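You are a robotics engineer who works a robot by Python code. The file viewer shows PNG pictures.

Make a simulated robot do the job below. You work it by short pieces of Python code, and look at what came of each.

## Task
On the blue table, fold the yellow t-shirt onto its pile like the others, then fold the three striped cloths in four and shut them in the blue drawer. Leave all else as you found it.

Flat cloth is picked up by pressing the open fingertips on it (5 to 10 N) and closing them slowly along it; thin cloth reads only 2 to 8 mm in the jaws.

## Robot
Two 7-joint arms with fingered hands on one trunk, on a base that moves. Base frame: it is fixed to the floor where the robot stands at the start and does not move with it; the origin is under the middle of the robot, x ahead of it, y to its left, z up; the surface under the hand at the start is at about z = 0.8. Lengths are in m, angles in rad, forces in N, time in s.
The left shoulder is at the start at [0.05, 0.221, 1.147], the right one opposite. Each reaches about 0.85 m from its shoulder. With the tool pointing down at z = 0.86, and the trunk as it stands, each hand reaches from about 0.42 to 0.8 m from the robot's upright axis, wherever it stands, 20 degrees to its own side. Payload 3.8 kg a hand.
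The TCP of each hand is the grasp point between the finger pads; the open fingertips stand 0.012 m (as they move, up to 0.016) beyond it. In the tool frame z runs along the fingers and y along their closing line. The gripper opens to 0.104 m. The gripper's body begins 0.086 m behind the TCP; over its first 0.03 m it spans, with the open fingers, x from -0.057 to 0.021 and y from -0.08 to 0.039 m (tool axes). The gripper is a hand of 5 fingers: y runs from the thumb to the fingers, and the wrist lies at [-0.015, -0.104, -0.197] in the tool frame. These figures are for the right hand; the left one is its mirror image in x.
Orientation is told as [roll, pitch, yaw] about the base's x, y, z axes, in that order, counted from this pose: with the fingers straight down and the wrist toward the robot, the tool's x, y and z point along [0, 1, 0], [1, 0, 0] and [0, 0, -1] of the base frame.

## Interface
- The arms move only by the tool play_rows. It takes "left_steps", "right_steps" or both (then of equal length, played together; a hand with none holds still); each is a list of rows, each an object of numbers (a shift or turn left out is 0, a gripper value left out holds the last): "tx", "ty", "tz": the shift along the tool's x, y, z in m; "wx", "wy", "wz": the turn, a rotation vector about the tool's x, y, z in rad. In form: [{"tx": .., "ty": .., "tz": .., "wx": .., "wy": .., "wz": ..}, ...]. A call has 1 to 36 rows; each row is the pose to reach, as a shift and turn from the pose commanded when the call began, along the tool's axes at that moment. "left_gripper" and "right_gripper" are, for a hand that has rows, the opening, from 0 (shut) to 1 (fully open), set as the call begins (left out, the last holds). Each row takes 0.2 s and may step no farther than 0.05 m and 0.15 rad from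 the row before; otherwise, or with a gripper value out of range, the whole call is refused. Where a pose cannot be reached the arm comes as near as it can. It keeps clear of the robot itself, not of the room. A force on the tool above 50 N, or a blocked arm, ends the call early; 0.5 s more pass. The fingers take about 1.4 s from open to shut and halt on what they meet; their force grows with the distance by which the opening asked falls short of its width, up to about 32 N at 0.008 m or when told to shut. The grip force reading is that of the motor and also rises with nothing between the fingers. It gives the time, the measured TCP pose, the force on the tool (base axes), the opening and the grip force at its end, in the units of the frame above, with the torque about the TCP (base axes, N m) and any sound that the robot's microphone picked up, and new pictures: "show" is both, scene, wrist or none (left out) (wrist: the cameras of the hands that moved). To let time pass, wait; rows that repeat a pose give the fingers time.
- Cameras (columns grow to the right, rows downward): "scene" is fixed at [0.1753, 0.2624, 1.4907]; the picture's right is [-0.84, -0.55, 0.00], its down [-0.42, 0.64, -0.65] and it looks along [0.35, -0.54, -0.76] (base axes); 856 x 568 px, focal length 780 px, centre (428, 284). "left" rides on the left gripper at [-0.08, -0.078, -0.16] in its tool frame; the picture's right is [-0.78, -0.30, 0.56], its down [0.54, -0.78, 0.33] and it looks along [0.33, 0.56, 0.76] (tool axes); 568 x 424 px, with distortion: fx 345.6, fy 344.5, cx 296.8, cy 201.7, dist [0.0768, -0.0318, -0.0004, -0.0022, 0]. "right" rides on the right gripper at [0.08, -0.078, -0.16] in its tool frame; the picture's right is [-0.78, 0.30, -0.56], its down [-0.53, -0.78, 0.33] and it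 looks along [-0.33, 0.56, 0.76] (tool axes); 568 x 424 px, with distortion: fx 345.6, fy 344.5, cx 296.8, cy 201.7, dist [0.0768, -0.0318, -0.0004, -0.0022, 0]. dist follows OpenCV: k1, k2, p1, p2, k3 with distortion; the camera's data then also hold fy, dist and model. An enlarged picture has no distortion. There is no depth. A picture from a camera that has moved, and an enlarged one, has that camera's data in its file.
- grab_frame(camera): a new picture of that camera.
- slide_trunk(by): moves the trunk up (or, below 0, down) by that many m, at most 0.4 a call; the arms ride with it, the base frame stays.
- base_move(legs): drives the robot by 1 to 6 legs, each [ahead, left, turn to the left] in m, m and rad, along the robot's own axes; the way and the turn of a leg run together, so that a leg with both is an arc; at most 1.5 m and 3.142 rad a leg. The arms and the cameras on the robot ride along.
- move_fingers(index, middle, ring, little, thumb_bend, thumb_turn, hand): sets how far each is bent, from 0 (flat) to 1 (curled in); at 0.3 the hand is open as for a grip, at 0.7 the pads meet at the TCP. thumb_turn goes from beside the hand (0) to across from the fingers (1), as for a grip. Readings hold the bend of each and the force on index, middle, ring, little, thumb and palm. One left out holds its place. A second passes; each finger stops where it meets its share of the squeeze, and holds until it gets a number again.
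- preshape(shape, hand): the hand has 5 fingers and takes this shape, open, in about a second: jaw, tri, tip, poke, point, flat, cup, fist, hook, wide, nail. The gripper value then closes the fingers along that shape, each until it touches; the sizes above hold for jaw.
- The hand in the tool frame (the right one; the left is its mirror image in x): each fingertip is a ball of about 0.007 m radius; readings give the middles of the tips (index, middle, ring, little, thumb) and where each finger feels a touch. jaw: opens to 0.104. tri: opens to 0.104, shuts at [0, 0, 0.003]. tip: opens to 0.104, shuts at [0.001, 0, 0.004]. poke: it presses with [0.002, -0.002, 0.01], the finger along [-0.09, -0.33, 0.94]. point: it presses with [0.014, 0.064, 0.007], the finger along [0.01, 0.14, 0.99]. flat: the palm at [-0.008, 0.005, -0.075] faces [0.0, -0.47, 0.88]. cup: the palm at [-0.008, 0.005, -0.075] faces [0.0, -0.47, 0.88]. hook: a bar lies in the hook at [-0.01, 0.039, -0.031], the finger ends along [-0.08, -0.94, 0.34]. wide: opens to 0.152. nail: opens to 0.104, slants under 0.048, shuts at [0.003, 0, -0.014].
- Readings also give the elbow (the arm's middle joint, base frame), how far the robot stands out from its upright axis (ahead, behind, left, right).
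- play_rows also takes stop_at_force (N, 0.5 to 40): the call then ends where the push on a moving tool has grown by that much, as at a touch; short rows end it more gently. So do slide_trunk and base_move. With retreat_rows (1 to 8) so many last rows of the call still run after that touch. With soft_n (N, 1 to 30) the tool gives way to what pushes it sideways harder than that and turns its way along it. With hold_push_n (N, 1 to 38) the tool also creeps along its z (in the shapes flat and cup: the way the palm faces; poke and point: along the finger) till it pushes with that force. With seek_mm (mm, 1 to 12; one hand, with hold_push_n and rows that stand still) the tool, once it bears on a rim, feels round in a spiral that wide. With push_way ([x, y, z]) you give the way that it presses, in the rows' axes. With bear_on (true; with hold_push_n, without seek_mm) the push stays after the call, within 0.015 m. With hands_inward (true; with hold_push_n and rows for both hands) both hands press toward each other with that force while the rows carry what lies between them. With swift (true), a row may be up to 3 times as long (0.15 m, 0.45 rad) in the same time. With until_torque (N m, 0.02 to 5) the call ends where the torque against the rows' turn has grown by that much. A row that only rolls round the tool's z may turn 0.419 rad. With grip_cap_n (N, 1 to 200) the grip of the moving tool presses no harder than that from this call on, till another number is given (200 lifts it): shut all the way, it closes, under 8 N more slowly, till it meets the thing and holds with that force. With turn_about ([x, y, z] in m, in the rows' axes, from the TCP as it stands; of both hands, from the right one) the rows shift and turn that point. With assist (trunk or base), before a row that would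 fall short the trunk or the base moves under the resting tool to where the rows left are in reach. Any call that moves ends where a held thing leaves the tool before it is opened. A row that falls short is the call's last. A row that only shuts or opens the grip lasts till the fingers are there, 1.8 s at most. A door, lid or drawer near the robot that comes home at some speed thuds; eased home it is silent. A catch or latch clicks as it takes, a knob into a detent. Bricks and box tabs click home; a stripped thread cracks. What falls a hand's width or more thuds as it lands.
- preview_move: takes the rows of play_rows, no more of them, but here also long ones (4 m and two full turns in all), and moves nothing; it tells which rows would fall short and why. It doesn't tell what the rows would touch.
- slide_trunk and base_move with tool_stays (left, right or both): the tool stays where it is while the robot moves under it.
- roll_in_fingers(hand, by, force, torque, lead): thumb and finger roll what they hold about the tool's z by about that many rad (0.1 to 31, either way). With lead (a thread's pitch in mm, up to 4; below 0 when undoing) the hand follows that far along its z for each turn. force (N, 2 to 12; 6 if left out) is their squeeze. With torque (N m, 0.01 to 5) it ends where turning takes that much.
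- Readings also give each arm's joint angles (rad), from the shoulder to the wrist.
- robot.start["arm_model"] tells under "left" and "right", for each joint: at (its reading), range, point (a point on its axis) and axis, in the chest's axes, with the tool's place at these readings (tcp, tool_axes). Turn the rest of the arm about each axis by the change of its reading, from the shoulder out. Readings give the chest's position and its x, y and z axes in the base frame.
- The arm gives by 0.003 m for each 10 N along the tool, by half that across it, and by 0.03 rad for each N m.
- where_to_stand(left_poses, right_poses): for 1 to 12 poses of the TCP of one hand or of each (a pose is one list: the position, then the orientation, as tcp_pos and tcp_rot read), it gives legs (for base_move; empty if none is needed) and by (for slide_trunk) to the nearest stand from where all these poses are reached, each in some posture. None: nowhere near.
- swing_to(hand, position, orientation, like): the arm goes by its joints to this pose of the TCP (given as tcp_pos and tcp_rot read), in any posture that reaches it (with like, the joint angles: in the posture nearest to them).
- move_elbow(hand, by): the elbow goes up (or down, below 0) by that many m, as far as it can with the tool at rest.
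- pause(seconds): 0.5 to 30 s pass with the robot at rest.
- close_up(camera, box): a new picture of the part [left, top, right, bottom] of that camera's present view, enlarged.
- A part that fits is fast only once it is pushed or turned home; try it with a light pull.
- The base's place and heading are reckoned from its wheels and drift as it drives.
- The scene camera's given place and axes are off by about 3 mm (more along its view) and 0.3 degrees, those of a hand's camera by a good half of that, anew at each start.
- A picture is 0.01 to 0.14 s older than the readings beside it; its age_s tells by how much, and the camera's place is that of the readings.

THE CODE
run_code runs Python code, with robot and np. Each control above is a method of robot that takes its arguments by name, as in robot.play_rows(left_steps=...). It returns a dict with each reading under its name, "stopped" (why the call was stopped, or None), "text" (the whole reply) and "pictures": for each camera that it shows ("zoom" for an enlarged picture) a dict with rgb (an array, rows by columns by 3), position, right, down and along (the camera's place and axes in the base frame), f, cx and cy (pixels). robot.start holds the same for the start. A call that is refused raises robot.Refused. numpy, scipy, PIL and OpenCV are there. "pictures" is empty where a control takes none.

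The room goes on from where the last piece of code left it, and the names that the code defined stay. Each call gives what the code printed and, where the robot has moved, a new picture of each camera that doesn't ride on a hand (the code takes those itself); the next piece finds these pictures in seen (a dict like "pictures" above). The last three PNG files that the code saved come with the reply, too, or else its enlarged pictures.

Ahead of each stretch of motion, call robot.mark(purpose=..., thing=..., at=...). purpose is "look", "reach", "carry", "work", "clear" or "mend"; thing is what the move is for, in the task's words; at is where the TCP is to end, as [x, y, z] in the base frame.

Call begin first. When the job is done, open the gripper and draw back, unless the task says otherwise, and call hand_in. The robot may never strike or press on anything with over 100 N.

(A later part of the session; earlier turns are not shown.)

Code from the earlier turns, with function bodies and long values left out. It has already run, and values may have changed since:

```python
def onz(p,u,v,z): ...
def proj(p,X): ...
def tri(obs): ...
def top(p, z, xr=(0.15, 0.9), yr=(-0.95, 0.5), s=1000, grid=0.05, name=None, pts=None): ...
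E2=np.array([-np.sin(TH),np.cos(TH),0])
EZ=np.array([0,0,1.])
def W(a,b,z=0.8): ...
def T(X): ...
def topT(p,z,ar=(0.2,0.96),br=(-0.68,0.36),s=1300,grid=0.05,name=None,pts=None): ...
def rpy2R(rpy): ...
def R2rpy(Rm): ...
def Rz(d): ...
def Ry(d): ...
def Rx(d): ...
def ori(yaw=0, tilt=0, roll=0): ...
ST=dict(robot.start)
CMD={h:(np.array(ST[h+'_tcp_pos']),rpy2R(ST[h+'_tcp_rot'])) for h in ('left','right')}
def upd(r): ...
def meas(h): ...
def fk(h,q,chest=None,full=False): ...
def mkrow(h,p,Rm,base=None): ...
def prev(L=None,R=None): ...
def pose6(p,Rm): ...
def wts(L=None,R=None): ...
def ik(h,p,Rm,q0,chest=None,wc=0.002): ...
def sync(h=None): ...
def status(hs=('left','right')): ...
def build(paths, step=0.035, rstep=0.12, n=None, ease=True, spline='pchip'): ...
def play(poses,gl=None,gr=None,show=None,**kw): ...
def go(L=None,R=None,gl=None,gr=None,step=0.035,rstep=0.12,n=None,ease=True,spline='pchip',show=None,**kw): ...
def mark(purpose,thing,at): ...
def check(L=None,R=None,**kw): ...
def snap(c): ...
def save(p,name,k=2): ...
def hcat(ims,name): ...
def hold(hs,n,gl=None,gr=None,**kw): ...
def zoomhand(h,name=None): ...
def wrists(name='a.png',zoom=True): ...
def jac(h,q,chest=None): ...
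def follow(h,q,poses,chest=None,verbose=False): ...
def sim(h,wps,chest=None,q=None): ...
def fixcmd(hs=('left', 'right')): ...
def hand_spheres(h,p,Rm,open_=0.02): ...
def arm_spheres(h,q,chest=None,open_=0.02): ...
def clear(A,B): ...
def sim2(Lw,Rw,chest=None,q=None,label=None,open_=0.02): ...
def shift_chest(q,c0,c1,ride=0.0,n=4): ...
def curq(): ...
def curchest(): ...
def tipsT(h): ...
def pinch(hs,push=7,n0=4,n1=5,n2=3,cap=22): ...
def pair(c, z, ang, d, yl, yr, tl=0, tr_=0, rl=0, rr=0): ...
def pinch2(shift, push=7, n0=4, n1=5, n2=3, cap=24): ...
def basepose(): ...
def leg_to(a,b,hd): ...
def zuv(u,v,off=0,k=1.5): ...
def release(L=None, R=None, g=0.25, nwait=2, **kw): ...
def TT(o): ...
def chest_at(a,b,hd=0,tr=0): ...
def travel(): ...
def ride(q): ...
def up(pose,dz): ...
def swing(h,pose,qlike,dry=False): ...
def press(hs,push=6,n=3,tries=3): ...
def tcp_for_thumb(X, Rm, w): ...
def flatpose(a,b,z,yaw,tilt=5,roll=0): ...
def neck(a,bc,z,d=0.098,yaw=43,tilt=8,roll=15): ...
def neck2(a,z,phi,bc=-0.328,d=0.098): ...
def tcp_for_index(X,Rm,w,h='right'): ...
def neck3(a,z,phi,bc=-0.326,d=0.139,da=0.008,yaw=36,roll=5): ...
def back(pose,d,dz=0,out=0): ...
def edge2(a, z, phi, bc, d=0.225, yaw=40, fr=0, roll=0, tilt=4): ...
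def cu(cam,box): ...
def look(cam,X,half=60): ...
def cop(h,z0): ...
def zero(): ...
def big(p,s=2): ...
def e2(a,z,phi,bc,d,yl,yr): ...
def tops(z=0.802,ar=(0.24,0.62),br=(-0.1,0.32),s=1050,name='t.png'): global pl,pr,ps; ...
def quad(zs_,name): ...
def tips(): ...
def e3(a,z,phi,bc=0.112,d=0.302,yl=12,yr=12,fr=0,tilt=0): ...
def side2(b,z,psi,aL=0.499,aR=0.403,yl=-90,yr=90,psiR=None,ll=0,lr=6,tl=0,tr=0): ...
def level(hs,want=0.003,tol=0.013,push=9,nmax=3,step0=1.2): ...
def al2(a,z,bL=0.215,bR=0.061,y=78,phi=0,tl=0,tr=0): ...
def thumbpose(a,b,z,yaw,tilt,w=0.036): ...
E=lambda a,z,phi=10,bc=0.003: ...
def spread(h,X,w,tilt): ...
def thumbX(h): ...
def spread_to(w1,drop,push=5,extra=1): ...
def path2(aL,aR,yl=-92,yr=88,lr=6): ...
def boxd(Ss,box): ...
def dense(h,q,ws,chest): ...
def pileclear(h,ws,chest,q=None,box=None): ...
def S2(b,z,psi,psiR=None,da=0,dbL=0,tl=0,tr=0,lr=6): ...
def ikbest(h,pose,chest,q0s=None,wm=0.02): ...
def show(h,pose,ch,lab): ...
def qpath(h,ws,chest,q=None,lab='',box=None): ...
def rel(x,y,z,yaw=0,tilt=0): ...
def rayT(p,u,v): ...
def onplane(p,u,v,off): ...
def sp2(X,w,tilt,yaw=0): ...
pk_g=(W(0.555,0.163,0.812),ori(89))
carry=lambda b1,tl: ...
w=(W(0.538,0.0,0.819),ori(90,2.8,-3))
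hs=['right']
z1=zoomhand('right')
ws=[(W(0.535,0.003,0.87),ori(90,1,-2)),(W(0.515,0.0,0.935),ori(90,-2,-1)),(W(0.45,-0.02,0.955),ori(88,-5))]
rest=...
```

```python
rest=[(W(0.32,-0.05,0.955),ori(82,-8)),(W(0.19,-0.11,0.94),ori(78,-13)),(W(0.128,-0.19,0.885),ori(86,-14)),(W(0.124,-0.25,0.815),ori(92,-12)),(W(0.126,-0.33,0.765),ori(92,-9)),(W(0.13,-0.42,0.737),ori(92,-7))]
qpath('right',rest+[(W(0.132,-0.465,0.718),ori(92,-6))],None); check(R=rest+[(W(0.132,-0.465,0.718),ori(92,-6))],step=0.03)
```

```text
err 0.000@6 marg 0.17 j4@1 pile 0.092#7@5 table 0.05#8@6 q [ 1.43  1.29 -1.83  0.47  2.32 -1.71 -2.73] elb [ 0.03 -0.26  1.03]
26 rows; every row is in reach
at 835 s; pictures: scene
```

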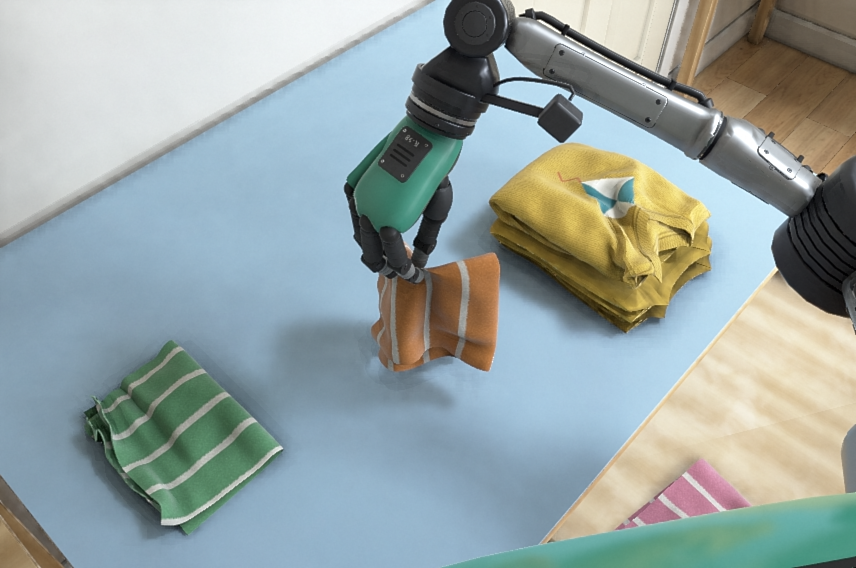

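```python
rest[-1]=(W(0.13,-0.41,0.739),ori(92,-8))
go(R=rest,step=0.028)
status(['right']); tips(); print(T(ST['right_elbow']))
pr=snap('right')
quad([pr,zoomhand('right'),look('scene',(0.15,-0.38,0.72),130)],'a.png')
```

```text
right T [ 0.13   -0.4112  0.7425] cmd [ 0.13  -0.41   0.739] yaw/tilt/roll [91.9 -8.2  0.3] F [ 0.2  1.  -1.9] w 0.0 gf 21.7 ff [0.1, 0.0, 0.0, 0.0, 0.0, 0.0] q [1.499, 1.642, -1.698, 1.15, 2.128, -1.559, -2.402]
t 841.0 stopped None base [-0.0451  0.2629] -11.31 chest [-0.0072  0.2533  1.0833] bow 13.1 [-0.16, 0.296]
left [[-0.006, 0.018, 0.0034], [0.0114, 0.0185, 0.0044], [0.0003, -0.018, 0.0028]]
right [[0.0081, 0.0047, 0.003], [-0.0111, 0.0065, 0.005], [-0.0027, -0.008, 0.0035]]
[-0.0617 -0.2597  1.0681]
at 841 s; pictures: scene, a.png
```

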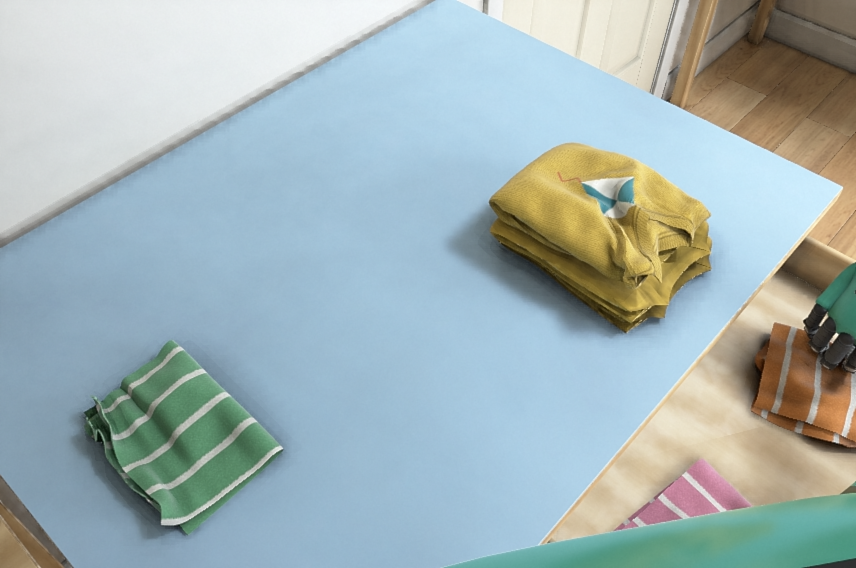

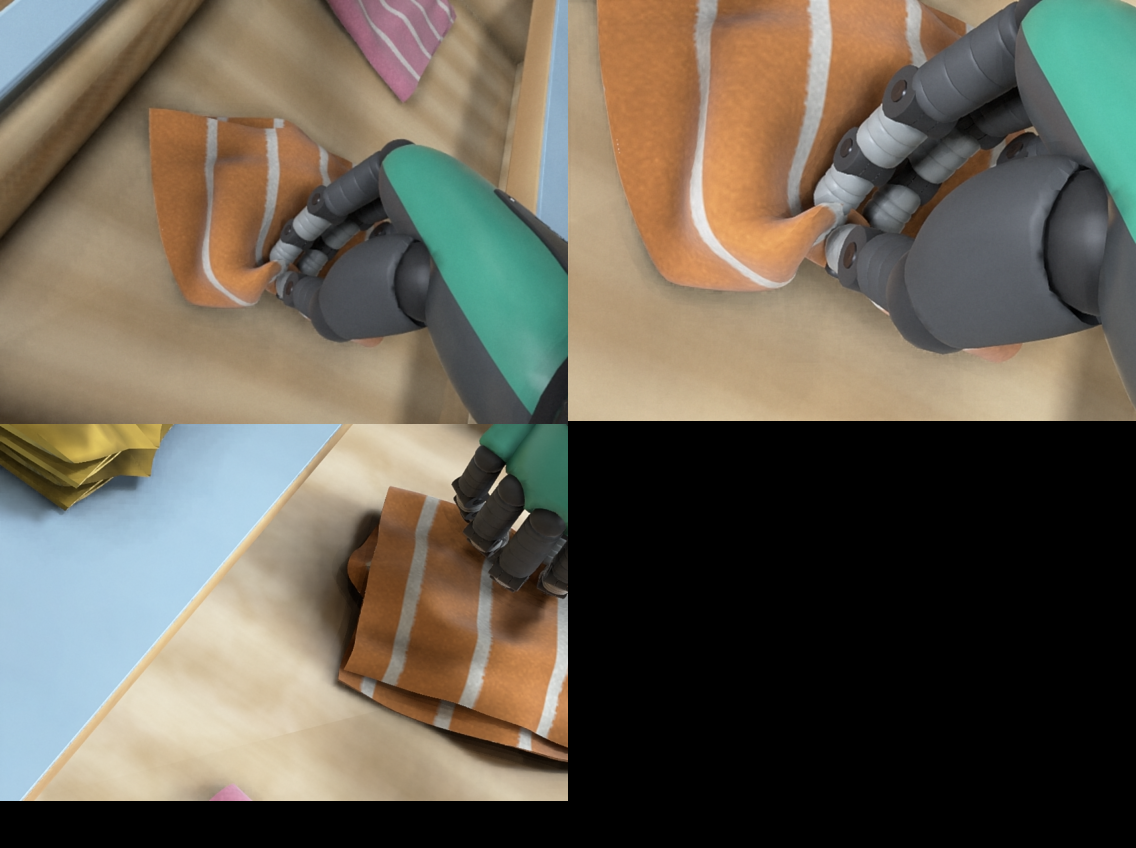

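```python
ps=snap('scene')
hcat([topT(p,0.712,(-0.02,0.26),(-0.50,-0.18),1500) for p in (pr,ps)],'t.png')
quad([look('scene',(0.19,-0.38,0.72),45),look('scene',(0.15,-0.33,0.71),55),look('right',(0.07,-0.40,0.72),70),look('right',(0.09,-0.31,0.71),70)],'a.png')
```

```text
at 841 s; pictures: t.png, a.png
```

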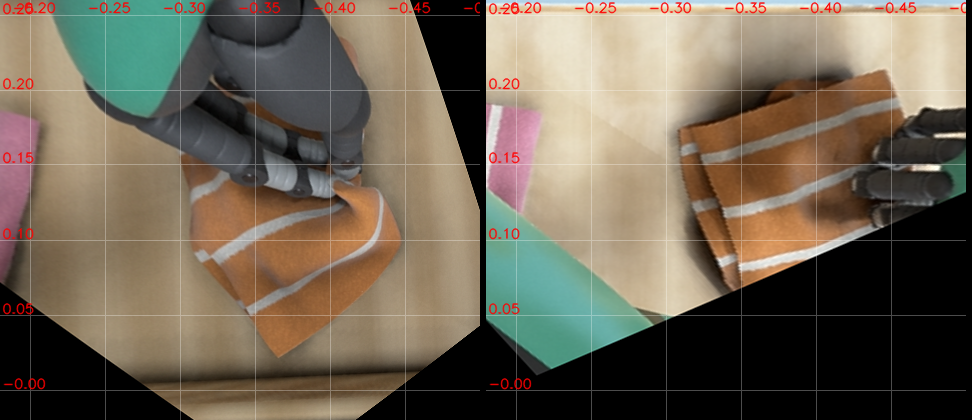

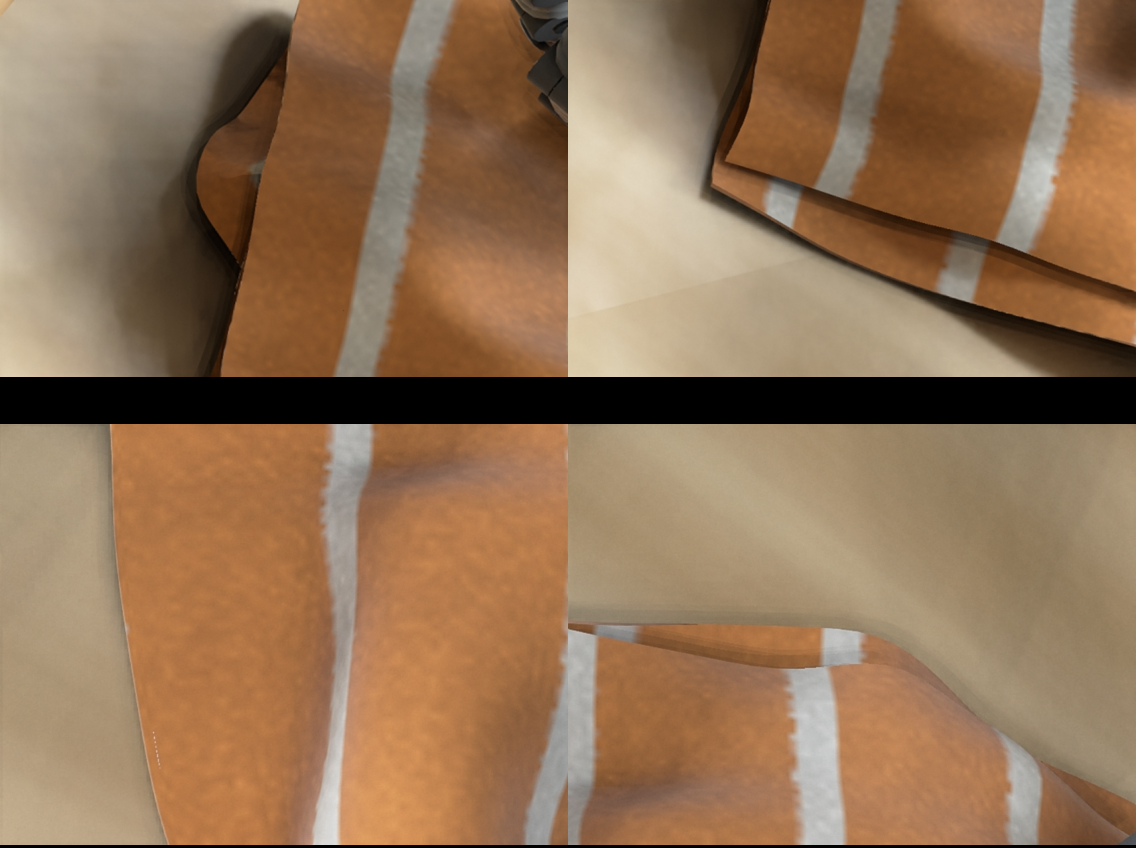

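```python
ws=[(W(0.122,-0.445,0.731),ori(80,-6)),(W(0.120,-0.468,0.722),ori(72,-4))]
qpath('right',ws,None); check(R=ws)
go(R=ws,step=0.014)
status(['right'])
pr=snap('right'); ps=snap('scene')
hcat([topT(p,0.712,(-0.02,0.26),(-0.55,-0.22),1500) for p in (pr,ps)],'t.png')
quad([pr,look('scene',(0.17,-0.42,0.72),80)],'a.png')
```

```text
err 0.000@1 marg 0.15 j4@1 pile 0.096#4@0 table 0.069#8@0 q [ 1.35  1.35 -1.81  0.45  2.52 -1.66 -2.5 ] elb [ 0.01 -0.26  1.03]
5 rows; every row is in reach
right T [ 0.1198 -0.468   0.7256] cmd [ 0.12  -0.468  0.722] yaw/tilt/roll [71.8 -4.1  0.3] F [-0.2  0.6 -1.1] w 0.0 gf 22.1 ff [0.1, 0.0, 0.0, 0.0, 0.0, 0.0] q [1.339, 1.36, -1.751, 0.469, 2.471, -1.667, -2.477]
t 842.6 stopped None base [-0.0451  0.2629] -11.31 chest [-0.0072  0.2534  1.0833] bow 13.1 [-0.16, 0.296]
at 843 s; pictures: scene, t.png, a.png
```

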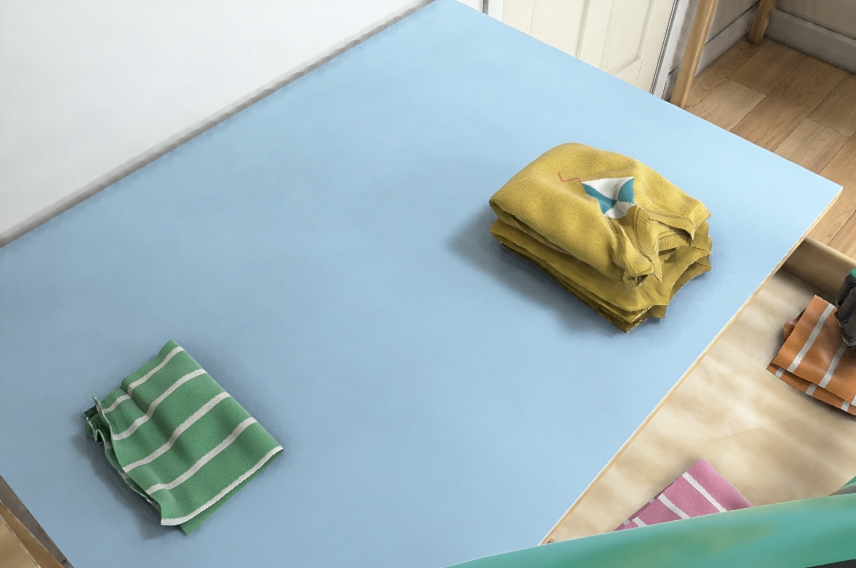

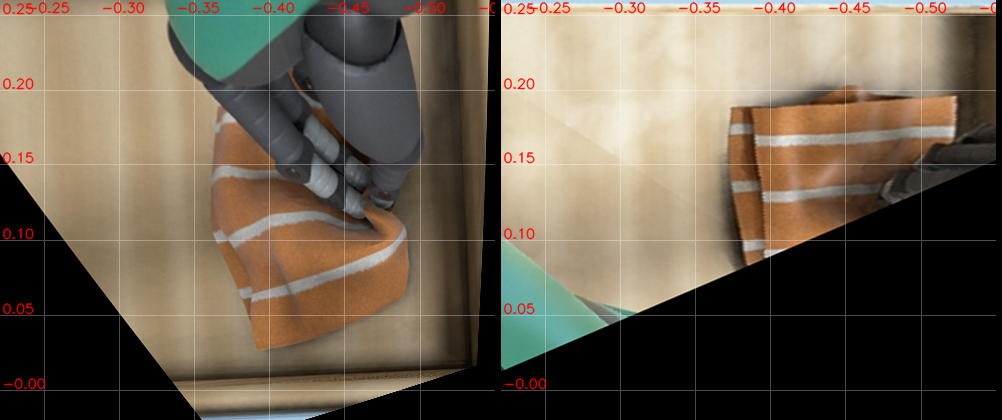

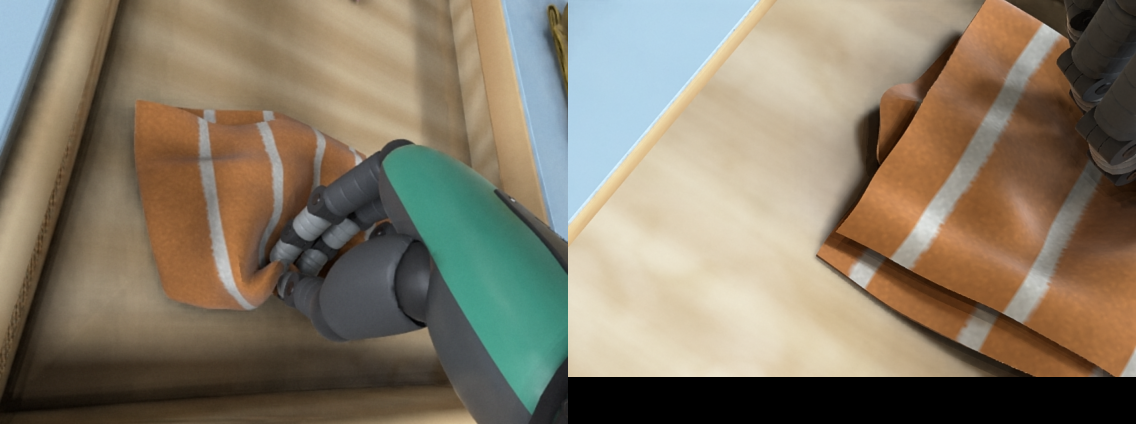

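```python
p,Rm=CMD['right']
ws=[(p-EZ*0.002,Rm),(p+EZ*0.035+E2*0.003,Rm),(W(0.125,-0.43,0.82),ori(66,-8))]
mark('clear','orange striped cloth',ws[-1][0])
release(R=ws,g=0.25,nwait=3,step=0.025)
status(['right'])
pr=snap('right'); ps=snap('scene')
hcat([topT(p,0.712,(-0.02,0.26),(-0.55,-0.22),1500) for p in (pr,ps)],'t.png')
quad([pr,look('scene',(0.17,-0.42,0.72),60),look('right',(0.07,-0.43,0.715),100),look('right',(0.12,-0.47,0.715),100)],'a.png')
```

```text
right T [ 0.1262 -0.4312  0.8236] cmd [ 0.125 -0.43   0.82 ] yaw/tilt/roll [66.  -8.4  0.1] F [-0.4  0.3 -1.8] w 0.0255 gf 0.0 ff [0.1, 0.1, 0.1, 0.0, 0.0, 0.0] q [1.724, 1.77, -1.642, 1.173, 2.101, -1.635, -1.963]
t 845.5 stopped None base [-0.0451  0.2629] -11.31 chest [-0.0071  0.2531  1.0832] bow 13.1 [-0.16, 0.296]
at 846 s; pictures: scene, t.png, a.png
```

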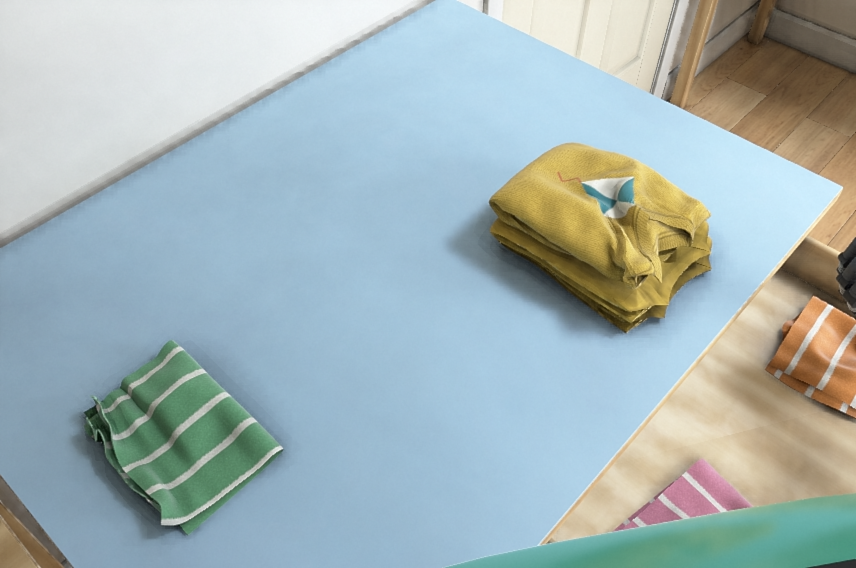

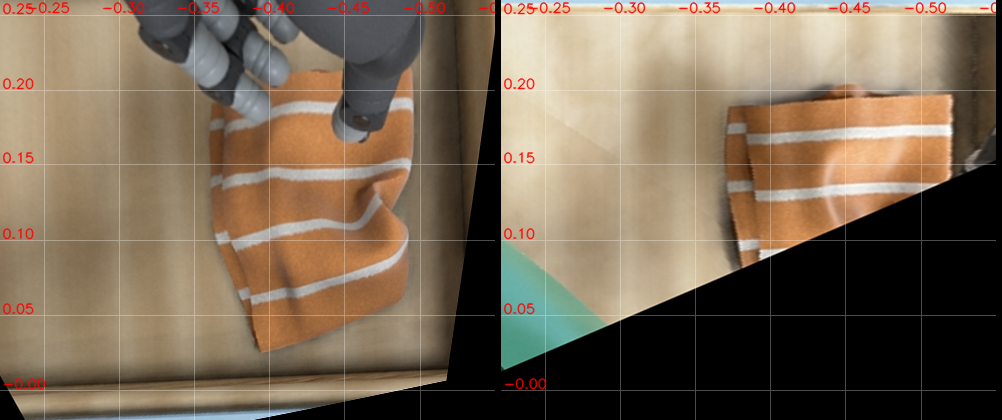

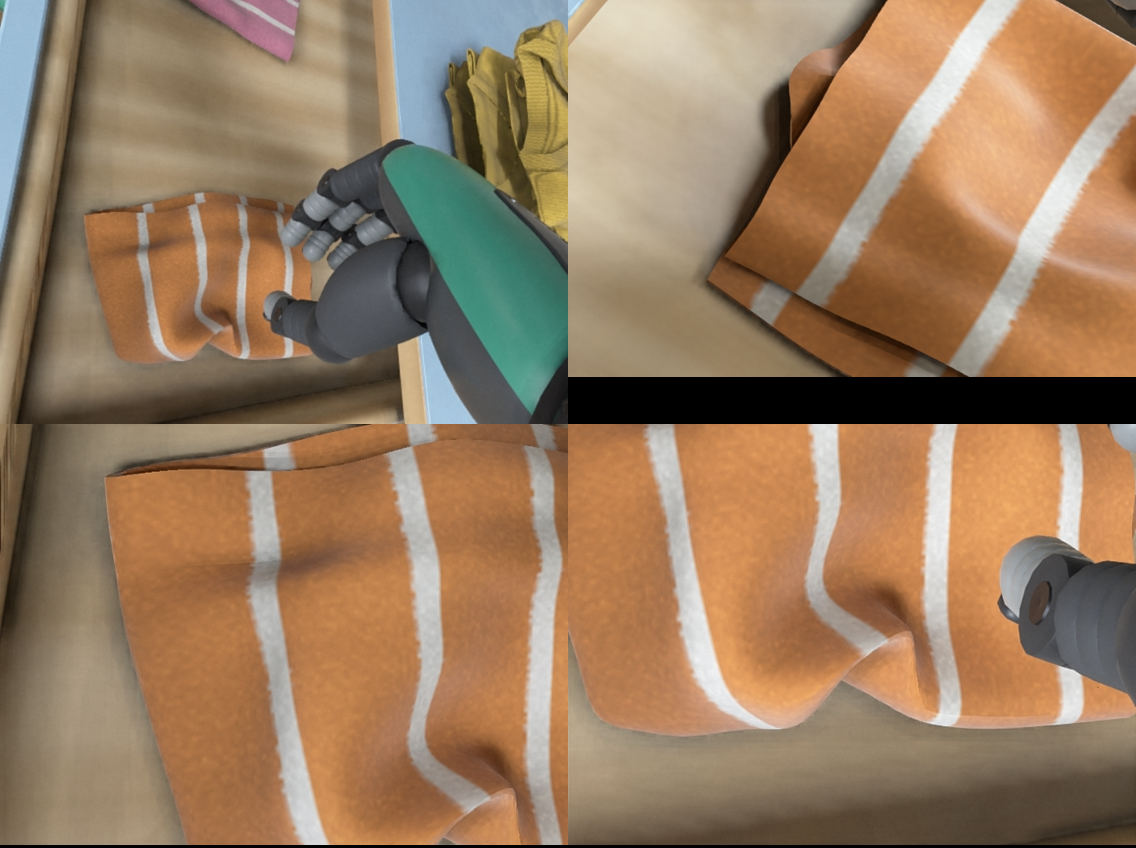

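```python
prK=pr; zK=look('right',(0.12,-0.47,0.715),100)
pinchO=(W(0.120,-0.467,0.722),ori(72,-4))
mark('mend','orange striped cloth',pinchO[0])
go(R=[(pinchO[0]+EZ*0.04+E2*0.003,pinchO[1])],gr=0.29,step=0.03)
status(['right'])
zL=look('right',(0.12,-0.47,0.725),100)
quad([zK,zL],'a.png')
```

```text
right T [ 0.1204 -0.4656  0.7661] cmd [ 0.12  -0.464  0.762] yaw/tilt/roll [72.2 -4.2  0.3] F [-0.2  0.3 -2.1] w 0.0296 gf 0.1 ff [0.0, 0.1, 0.0, 0.0, 0.0, 0.1] q [1.58, 1.487, -1.819, 0.658, 2.34, -1.688, -2.372]
t 846.8 stopped None base [-0.0451  0.2629] -11.31 chest [-0.0073  0.2533  1.0833] bow 13.1 [-0.16, 0.296]
at 847 s; pictures: scene, a.png
```

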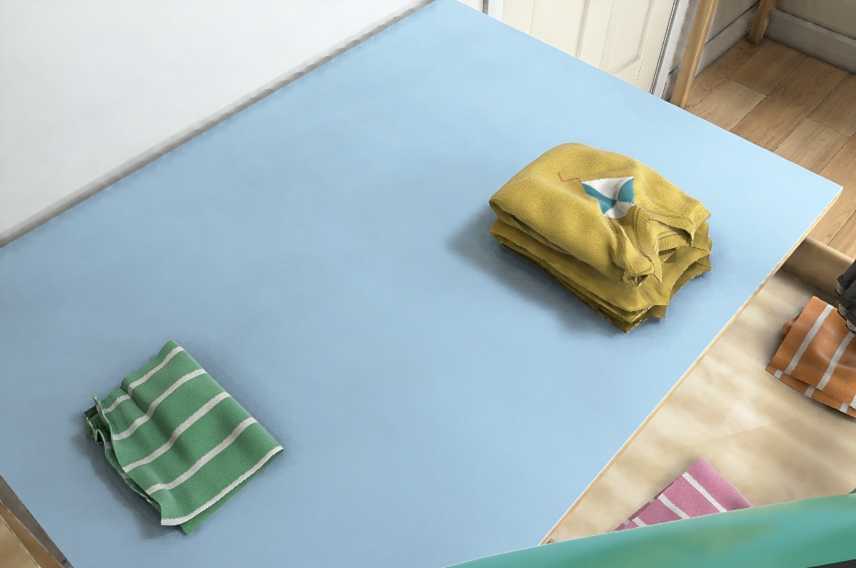

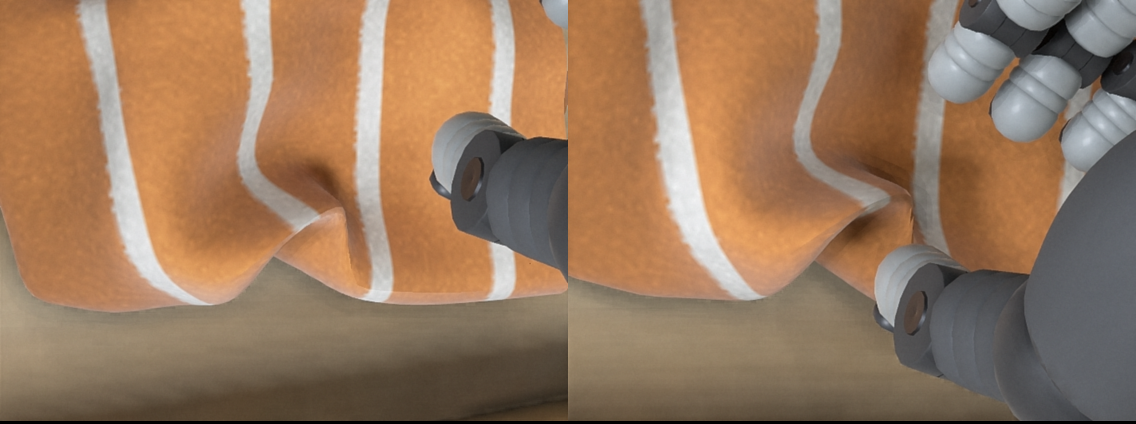

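```python
k=zK['rgb'].shape[1]/568
for a_,b__ in (((342,208),(910-568,192)),((316,219),(888-568,200)),((215,302),(765-568,297)),((248,170),(803-568,150))):
    print(TT([(zK,a_[0]*k,a_[1]*k),(zL,b__[0]*k,b__[1]*k)]))
print(T(prK['position']),T(zL['position']))
```

```text
(array([ 0.126 , -0.4661,  0.7412]), array([0.0006, 0.0006]))
(array([ 0.1193, -0.4688,  0.7433]), array([0.0001, 0.0001]))
(array([ 0.1015, -0.4897,  0.726 ]), array([0.0007, 0.0007]))
(array([ 0.1062, -0.458 ,  0.7248]), array([0., 0.]))
[ 0.0319 -0.4465  0.9938] [ 0.025  -0.5029  0.932 ]
at 847 s; pictures: none, as the robot has not moved
```

```python
go(R=[(W(0.121,-0.467,0.7235),ori(72,-4))],step=0.016)
hold(['right'],4,gr=0,grip_cap_n=20)
status(['right']); tips()
quad([snap('right'),zoomhand('right')],'a.png')
```

```text
right T [ 0.1214 -0.468   0.7275] cmd [ 0.121  -0.467   0.7235] yaw/tilt/roll [72.2 -4.3  0.3] F [-0.3  0.5 -1.7] w 0.0 gf 20.2 ff [0.0, 0.1, 0.0, 0.1, 0.0, 0.1] q [1.408, 1.365, -1.847, 0.485, 2.499, -1.658, -2.48]
t 850.0 stopped None base [-0.0451  0.2629] -11.31 chest [-0.0073  0.2533  1.0833] bow 13.1 [-0.16, 0.296]
left [[-0.006, 0.018, 0.0034], [0.0114, 0.0185, 0.0044], [0.0003, -0.018, 0.0028]]
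right [[0.0074, 0.0059, 0.0045], [-0.0115, 0.0024, 0.0064], [-0.0001, -0.0094, 0.0054]]
at 850 s; pictures: scene, a.png
```

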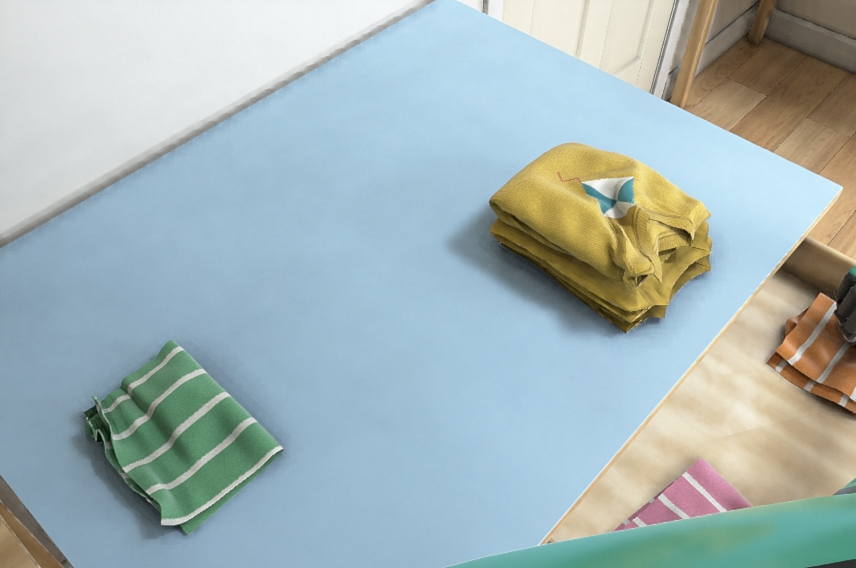

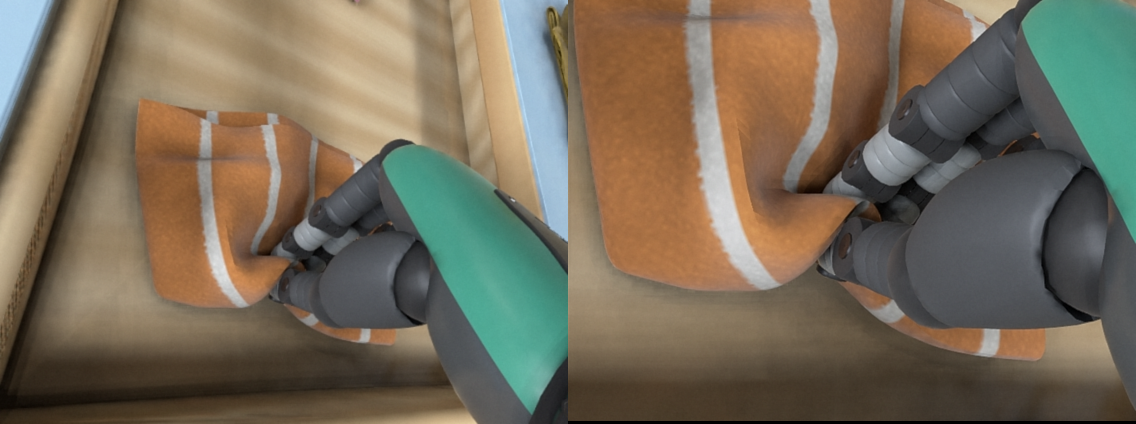

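```python
ws=[(W(0.122,-0.455,0.79),ori(74,-10)),(W(0.124,-0.44,0.85),ori(78,-24)),(W(0.125,-0.44,0.865),ori(82,-42))]
qpath('right',ws+[(W(0.125,-0.36,0.77),ori(84,-50)),(W(0.125,-0.23,0.73),ori(84,-40))],None); check(R=ws+[(W(0.125,-0.36,0.77),ori(84,-50)),(W(0.125,-0.23,0.73),ori(84,-40))])
go(R=ws,step=0.024,rstep=0.1)
status(['right']); tips()
quad([snap('right'),zoomhand('right'),look('scene',(0.13,-0.45,0.80),110)],'a.png')
```

```text
err 0.000@0 marg 0.16 j4@4 pile 0.085#10@4 table 0.054#8@4 q [ 1.8   2.   -2.03  2.36  1.18 -1.27 -1.24] elb [-0.16 -0.22  1.06]
16 rows; every row is in reach
right T [ 0.1266 -0.4406  0.8691] cmd [ 0.125 -0.44   0.865] yaw/tilt/roll [ 82.5 -42.1   0.4] F [-1.7  0.6 -4.4] w 0.0 gf 20.2 ff [0.1, 0.1, 0.0, 0.0, 0.1, 0.0] q [1.756, 1.934, -1.513, 1.731, 1.501, -1.567, -1.833]
t 853.4 stopped None base [-0.0451  0.2629] -11.31 chest [-0.0078  0.2534  1.084 ] bow 13.1 [-0.16, 0.296]
left [[-0.006, 0.018, 0.0034], [0.0114, 0.0185, 0.0044], [0.0003, -0.018, 0.0028]]
right [[0.0024, 0.0078, 0.0048], [-0.0115, 0.0045, 0.0049], [-0.0007, -0.0082, 0.0039]]
at 854 s; pictures: scene, a.png
```

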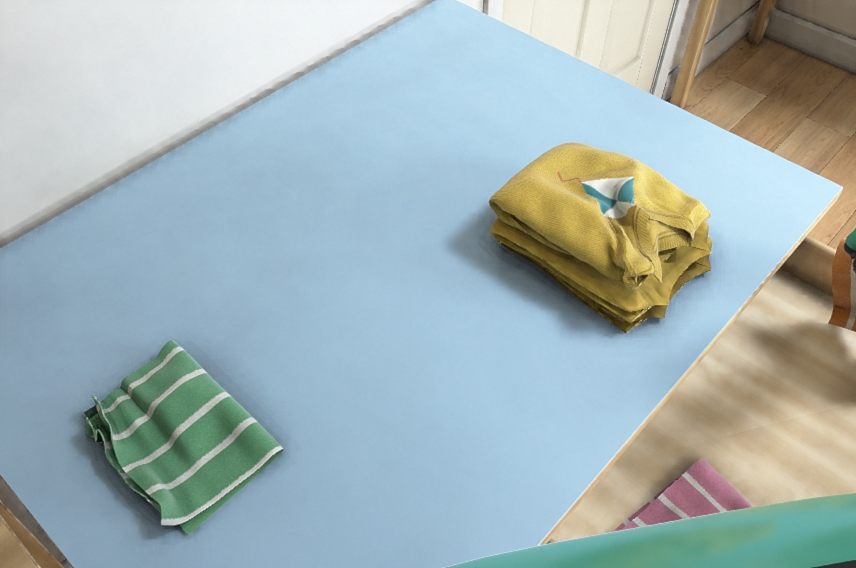

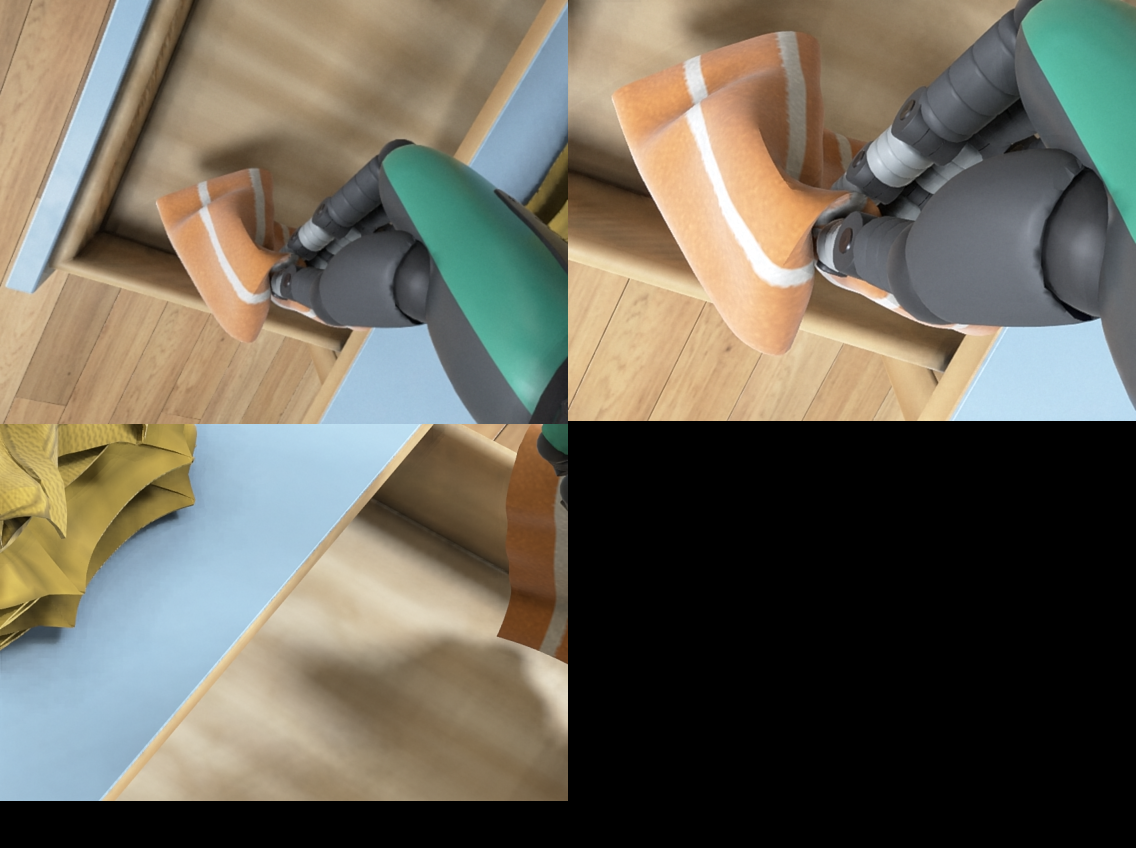

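```python
ws=[(W(0.122,-0.51,0.905),ori(80,-44)),(W(0.118,-0.575,0.89),ori(78,-46)),(W(0.118,-0.578,0.852),ori(77,-48)),(W(0.118,-0.53,0.822),ori(77,-50)),(W(0.119,-0.465,0.787),ori(77,-50)),(W(0.12,-0.405,0.748),ori(77,-48)),(W(0.12,-0.33,0.732),ori(77,-44))]
qpath('right',ws+[(W(0.12,-0.24,0.725),ori(77,-30))],None); check(R=ws+[(W(0.12,-0.24,0.725),ori(77,-30))],step=0.03)
```

```text
err 0.000@1 marg 0.29 j4@7 pile 0.081#10@6 table 0.052#8@6 q [ 1.56  2.   -1.83  2.22  1.49 -1.11 -1.34] elb [-0.16 -0.22  1.09]
20 rows; every row is in reach
at 858 s; pictures: scene
```

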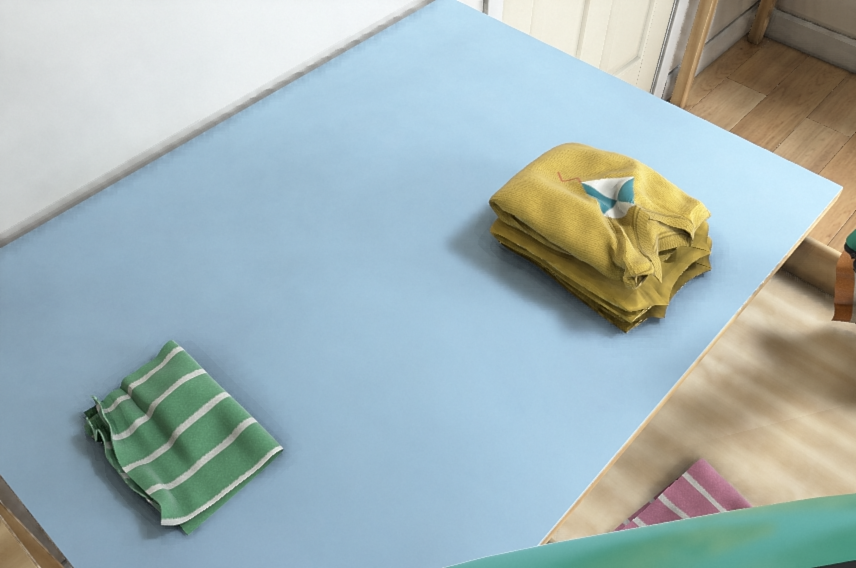

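```python
mark('carry','orange striped cloth',W(0.12,-0.24,0.725))
go(R=ws,step=0.024,rstep=0.1)
status(['right']); tips()
pr=snap('right'); ps=snap('scene')
hcat([topT(p,0.712,(-0.02,0.26),(-0.55,-0.18),1500) for p in (pr,ps)],'t.png')
quad([pr,look('scene',(0.15,-0.40,0.72),90)],'a.png')
```

```text
right T [ 0.1205 -0.3315  0.736 ] cmd [ 0.12  -0.33   0.732] yaw/tilt/roll [ 77.4 -44.3   0.2] F [-1.8 -0.2 -2.5] w 0.0 gf 19.8 ff [0.1, 0.0, 0.0, 0.0, 0.0, 0.0] q [1.571, 1.958, -1.789, 2.087, 1.293, -1.182, -1.34]
t 863.2 stopped None base [-0.0451  0.2629] -11.31 chest [-0.0072  0.2533  1.0831] bow 13.1 [-0.16, 0.296]
left [[-0.006, 0.018, 0.0034], [0.0114, 0.0185, 0.0044], [0.0003, -0.018, 0.0028]]
right [[0.0078, 0.0086, 0.0066], [-0.0126, 0.0029, 0.0038], [0.0029, -0.0056, 0.0043]]
at 863 s; pictures: scene, t.png, a.png
```

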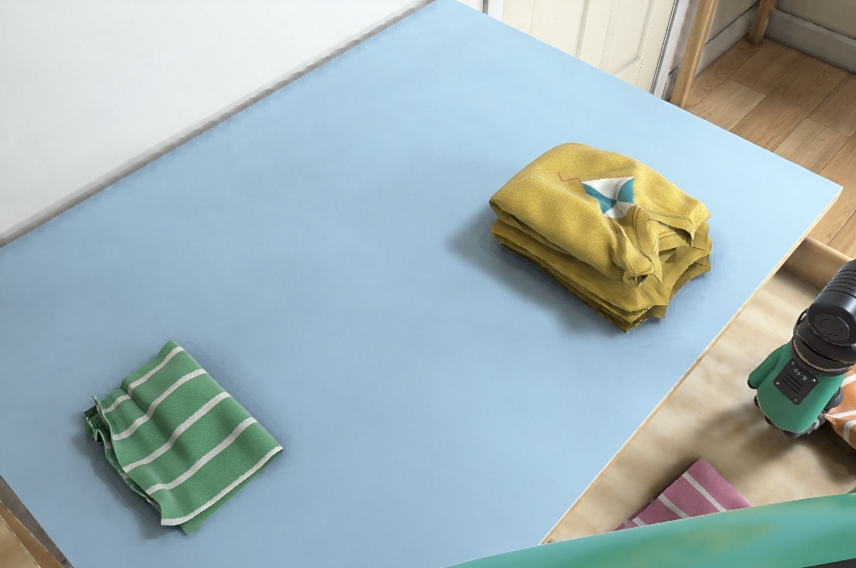

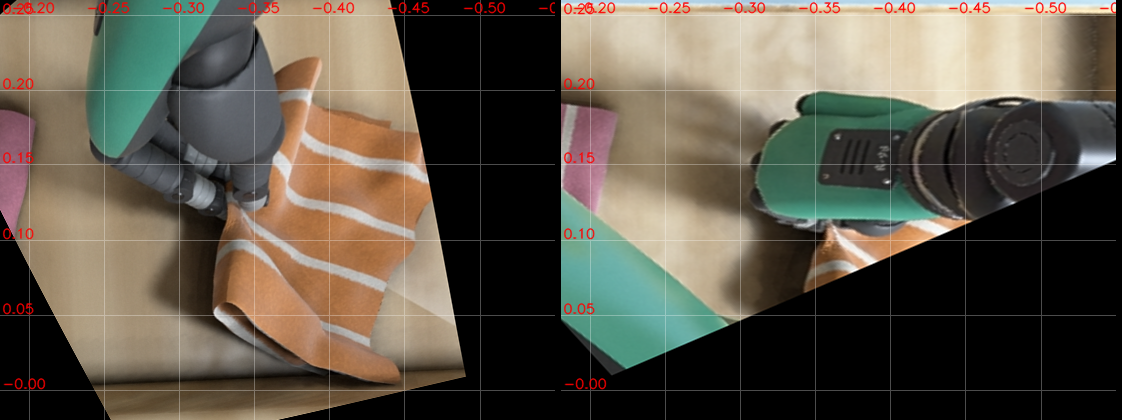

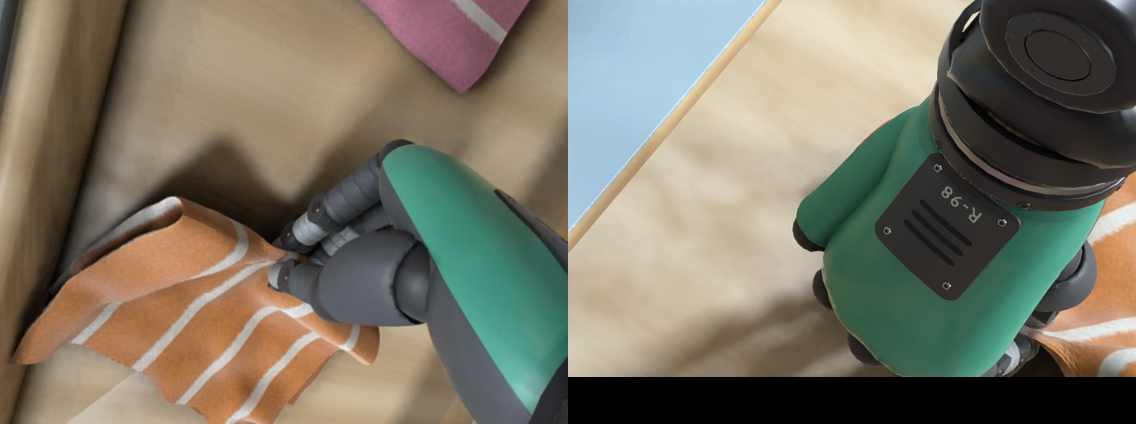

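```python
ws=[(W(0.126,-0.28,0.729),ori(86,-44)),(W(0.129,-0.238,0.725),ori(92,-42))]
check(R=ws+[(W(0.129,-0.225,0.79),ori(90,-35))])
go(R=ws,step=0.02)
p,Rm=CMD['right']
ws=[(p,Rm),(p+EZ*0.025+E2*0.014,Rm),(W(0.135,-0.235,0.81),ori(88,-30))]
mark('clear','orange striped cloth',ws[-1][0])
release(R=ws,g=0.22,nwait=3,step=0.022)
status(['right'])
pr=snap('right'); ps=snap('scene')
hcat([topT(p,0.712,(-0.02,0.26),(-0.45,-0.10),1500) for p in (pr,ps)],'t.png')
quad([pr,look('right',(0.12,-0.29,0.72),130)],'a.png')
```

```text
7 rows; every row is in reach
right T [ 0.1362 -0.2357  0.8135] cmd [ 0.135 -0.235  0.81 ] yaw/tilt/roll [ 88.4 -30.    0.5] F [-0.7  0.5 -2.3] w 0.0228 gf 0.0 ff [0.0, 0.1, 0.0, 0.0, 0.1, 0.0] q [1.662, 2.058, -1.599, 2.306, 1.642, -1.414, -1.503]
t 868.0 stopped None base [-0.0451  0.2629] -11.31 chest [-0.0074  0.2533  1.0834] bow 13.1 [-0.16, 0.296]
at 868 s; pictures: scene, t.png, a.png
```

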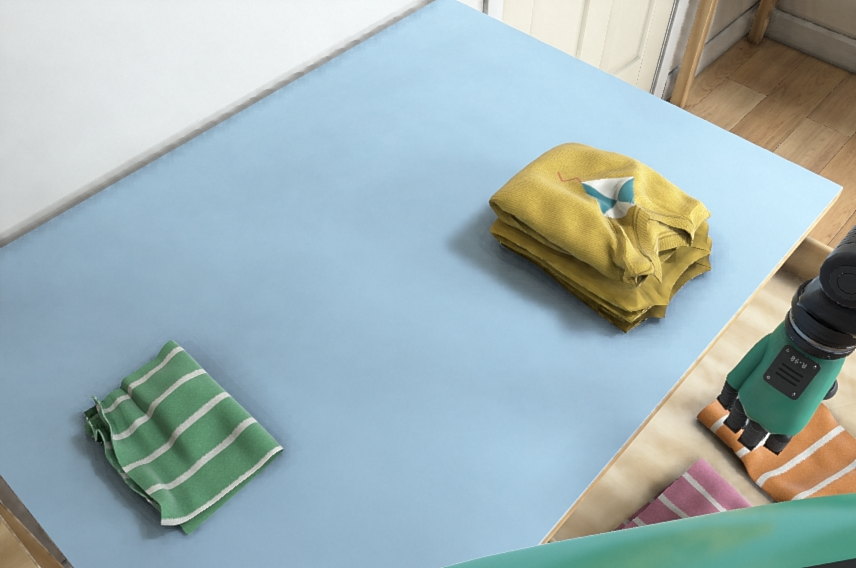

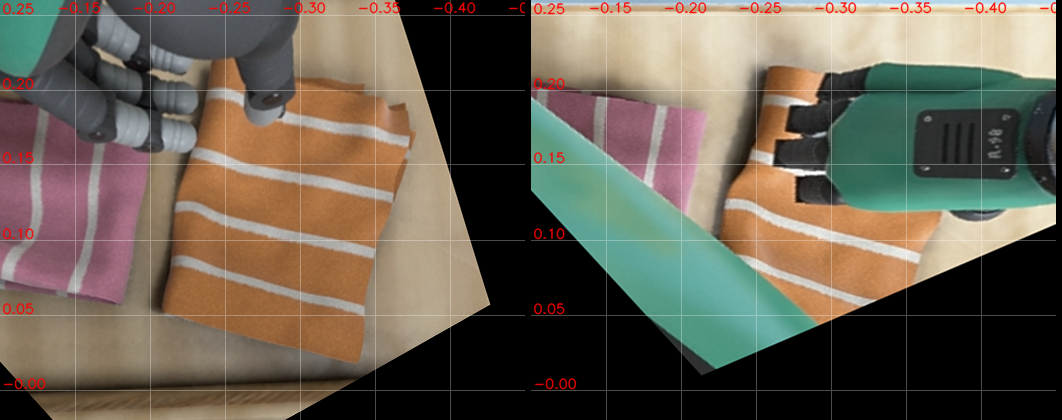

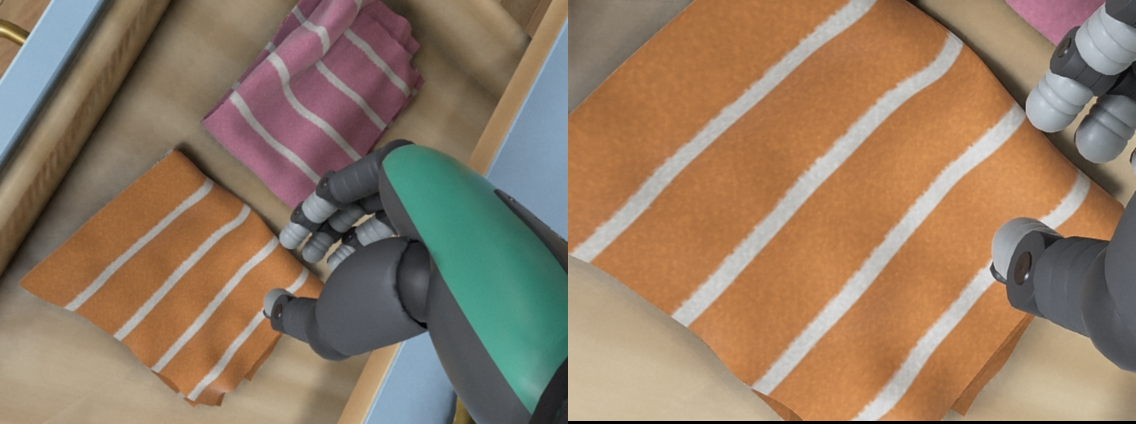

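```python
ws=[(W(0.19,-0.165,0.905),ori(82,-16)),(W(0.35,-0.01,0.93),ori(84,-5)),(W(0.545,0.155,0.875),ori(88,0,-2))]
qpath('right',ws+[pk_g],None); check(R=ws+[pk_g],step=0.04)
mark('reach','green striped cloth',ws[-1][0])
go(R=ws,gr=0.23,step=0.04)
status(['right']); print(T(ST['right_elbow']))
pr=snap('right'); ps=snap('scene')
hcat([topT(p,0.807,(0.44,0.70),(0.06,0.34),1500) for p in (pr,ps)],'t.png')
quad([pr,look('right',(0.53,0.17,0.807),130)],'a.png')
```

```text
err 0.000@3 marg 0.22 j4@0 pile 0.063#2@1 table 0.087#8@3 q [ 1.64  0.23 -1.47  0.89  2.01 -1.24 -1.2 ] elb [ 0.26 -0.06  1.03]
19 rows; every row is in reach
right T [0.5446 0.1559 0.8747] cmd [0.545 0.155 0.875] yaw/tilt/roll [88.  -0.2 -1.5] F [-0.   1.2 -1.5] w 0.0232 gf 0.0 ff [0.0, 0.1, 0.0, 0.0, 0.0, 0.0] q [1.733, 0.332, -1.447, 1.077, 2.005, -1.269, -1.072]
t 871.8 stopped None base [-0.0451  0.2629] -11.31 chest [-0.0069  0.2532  1.082 ] bow 13.2 [-0.16, 0.296]
[ 0.2549 -0.092   1.057 ]
at 872 s; pictures: scene, t.png, a.png
```

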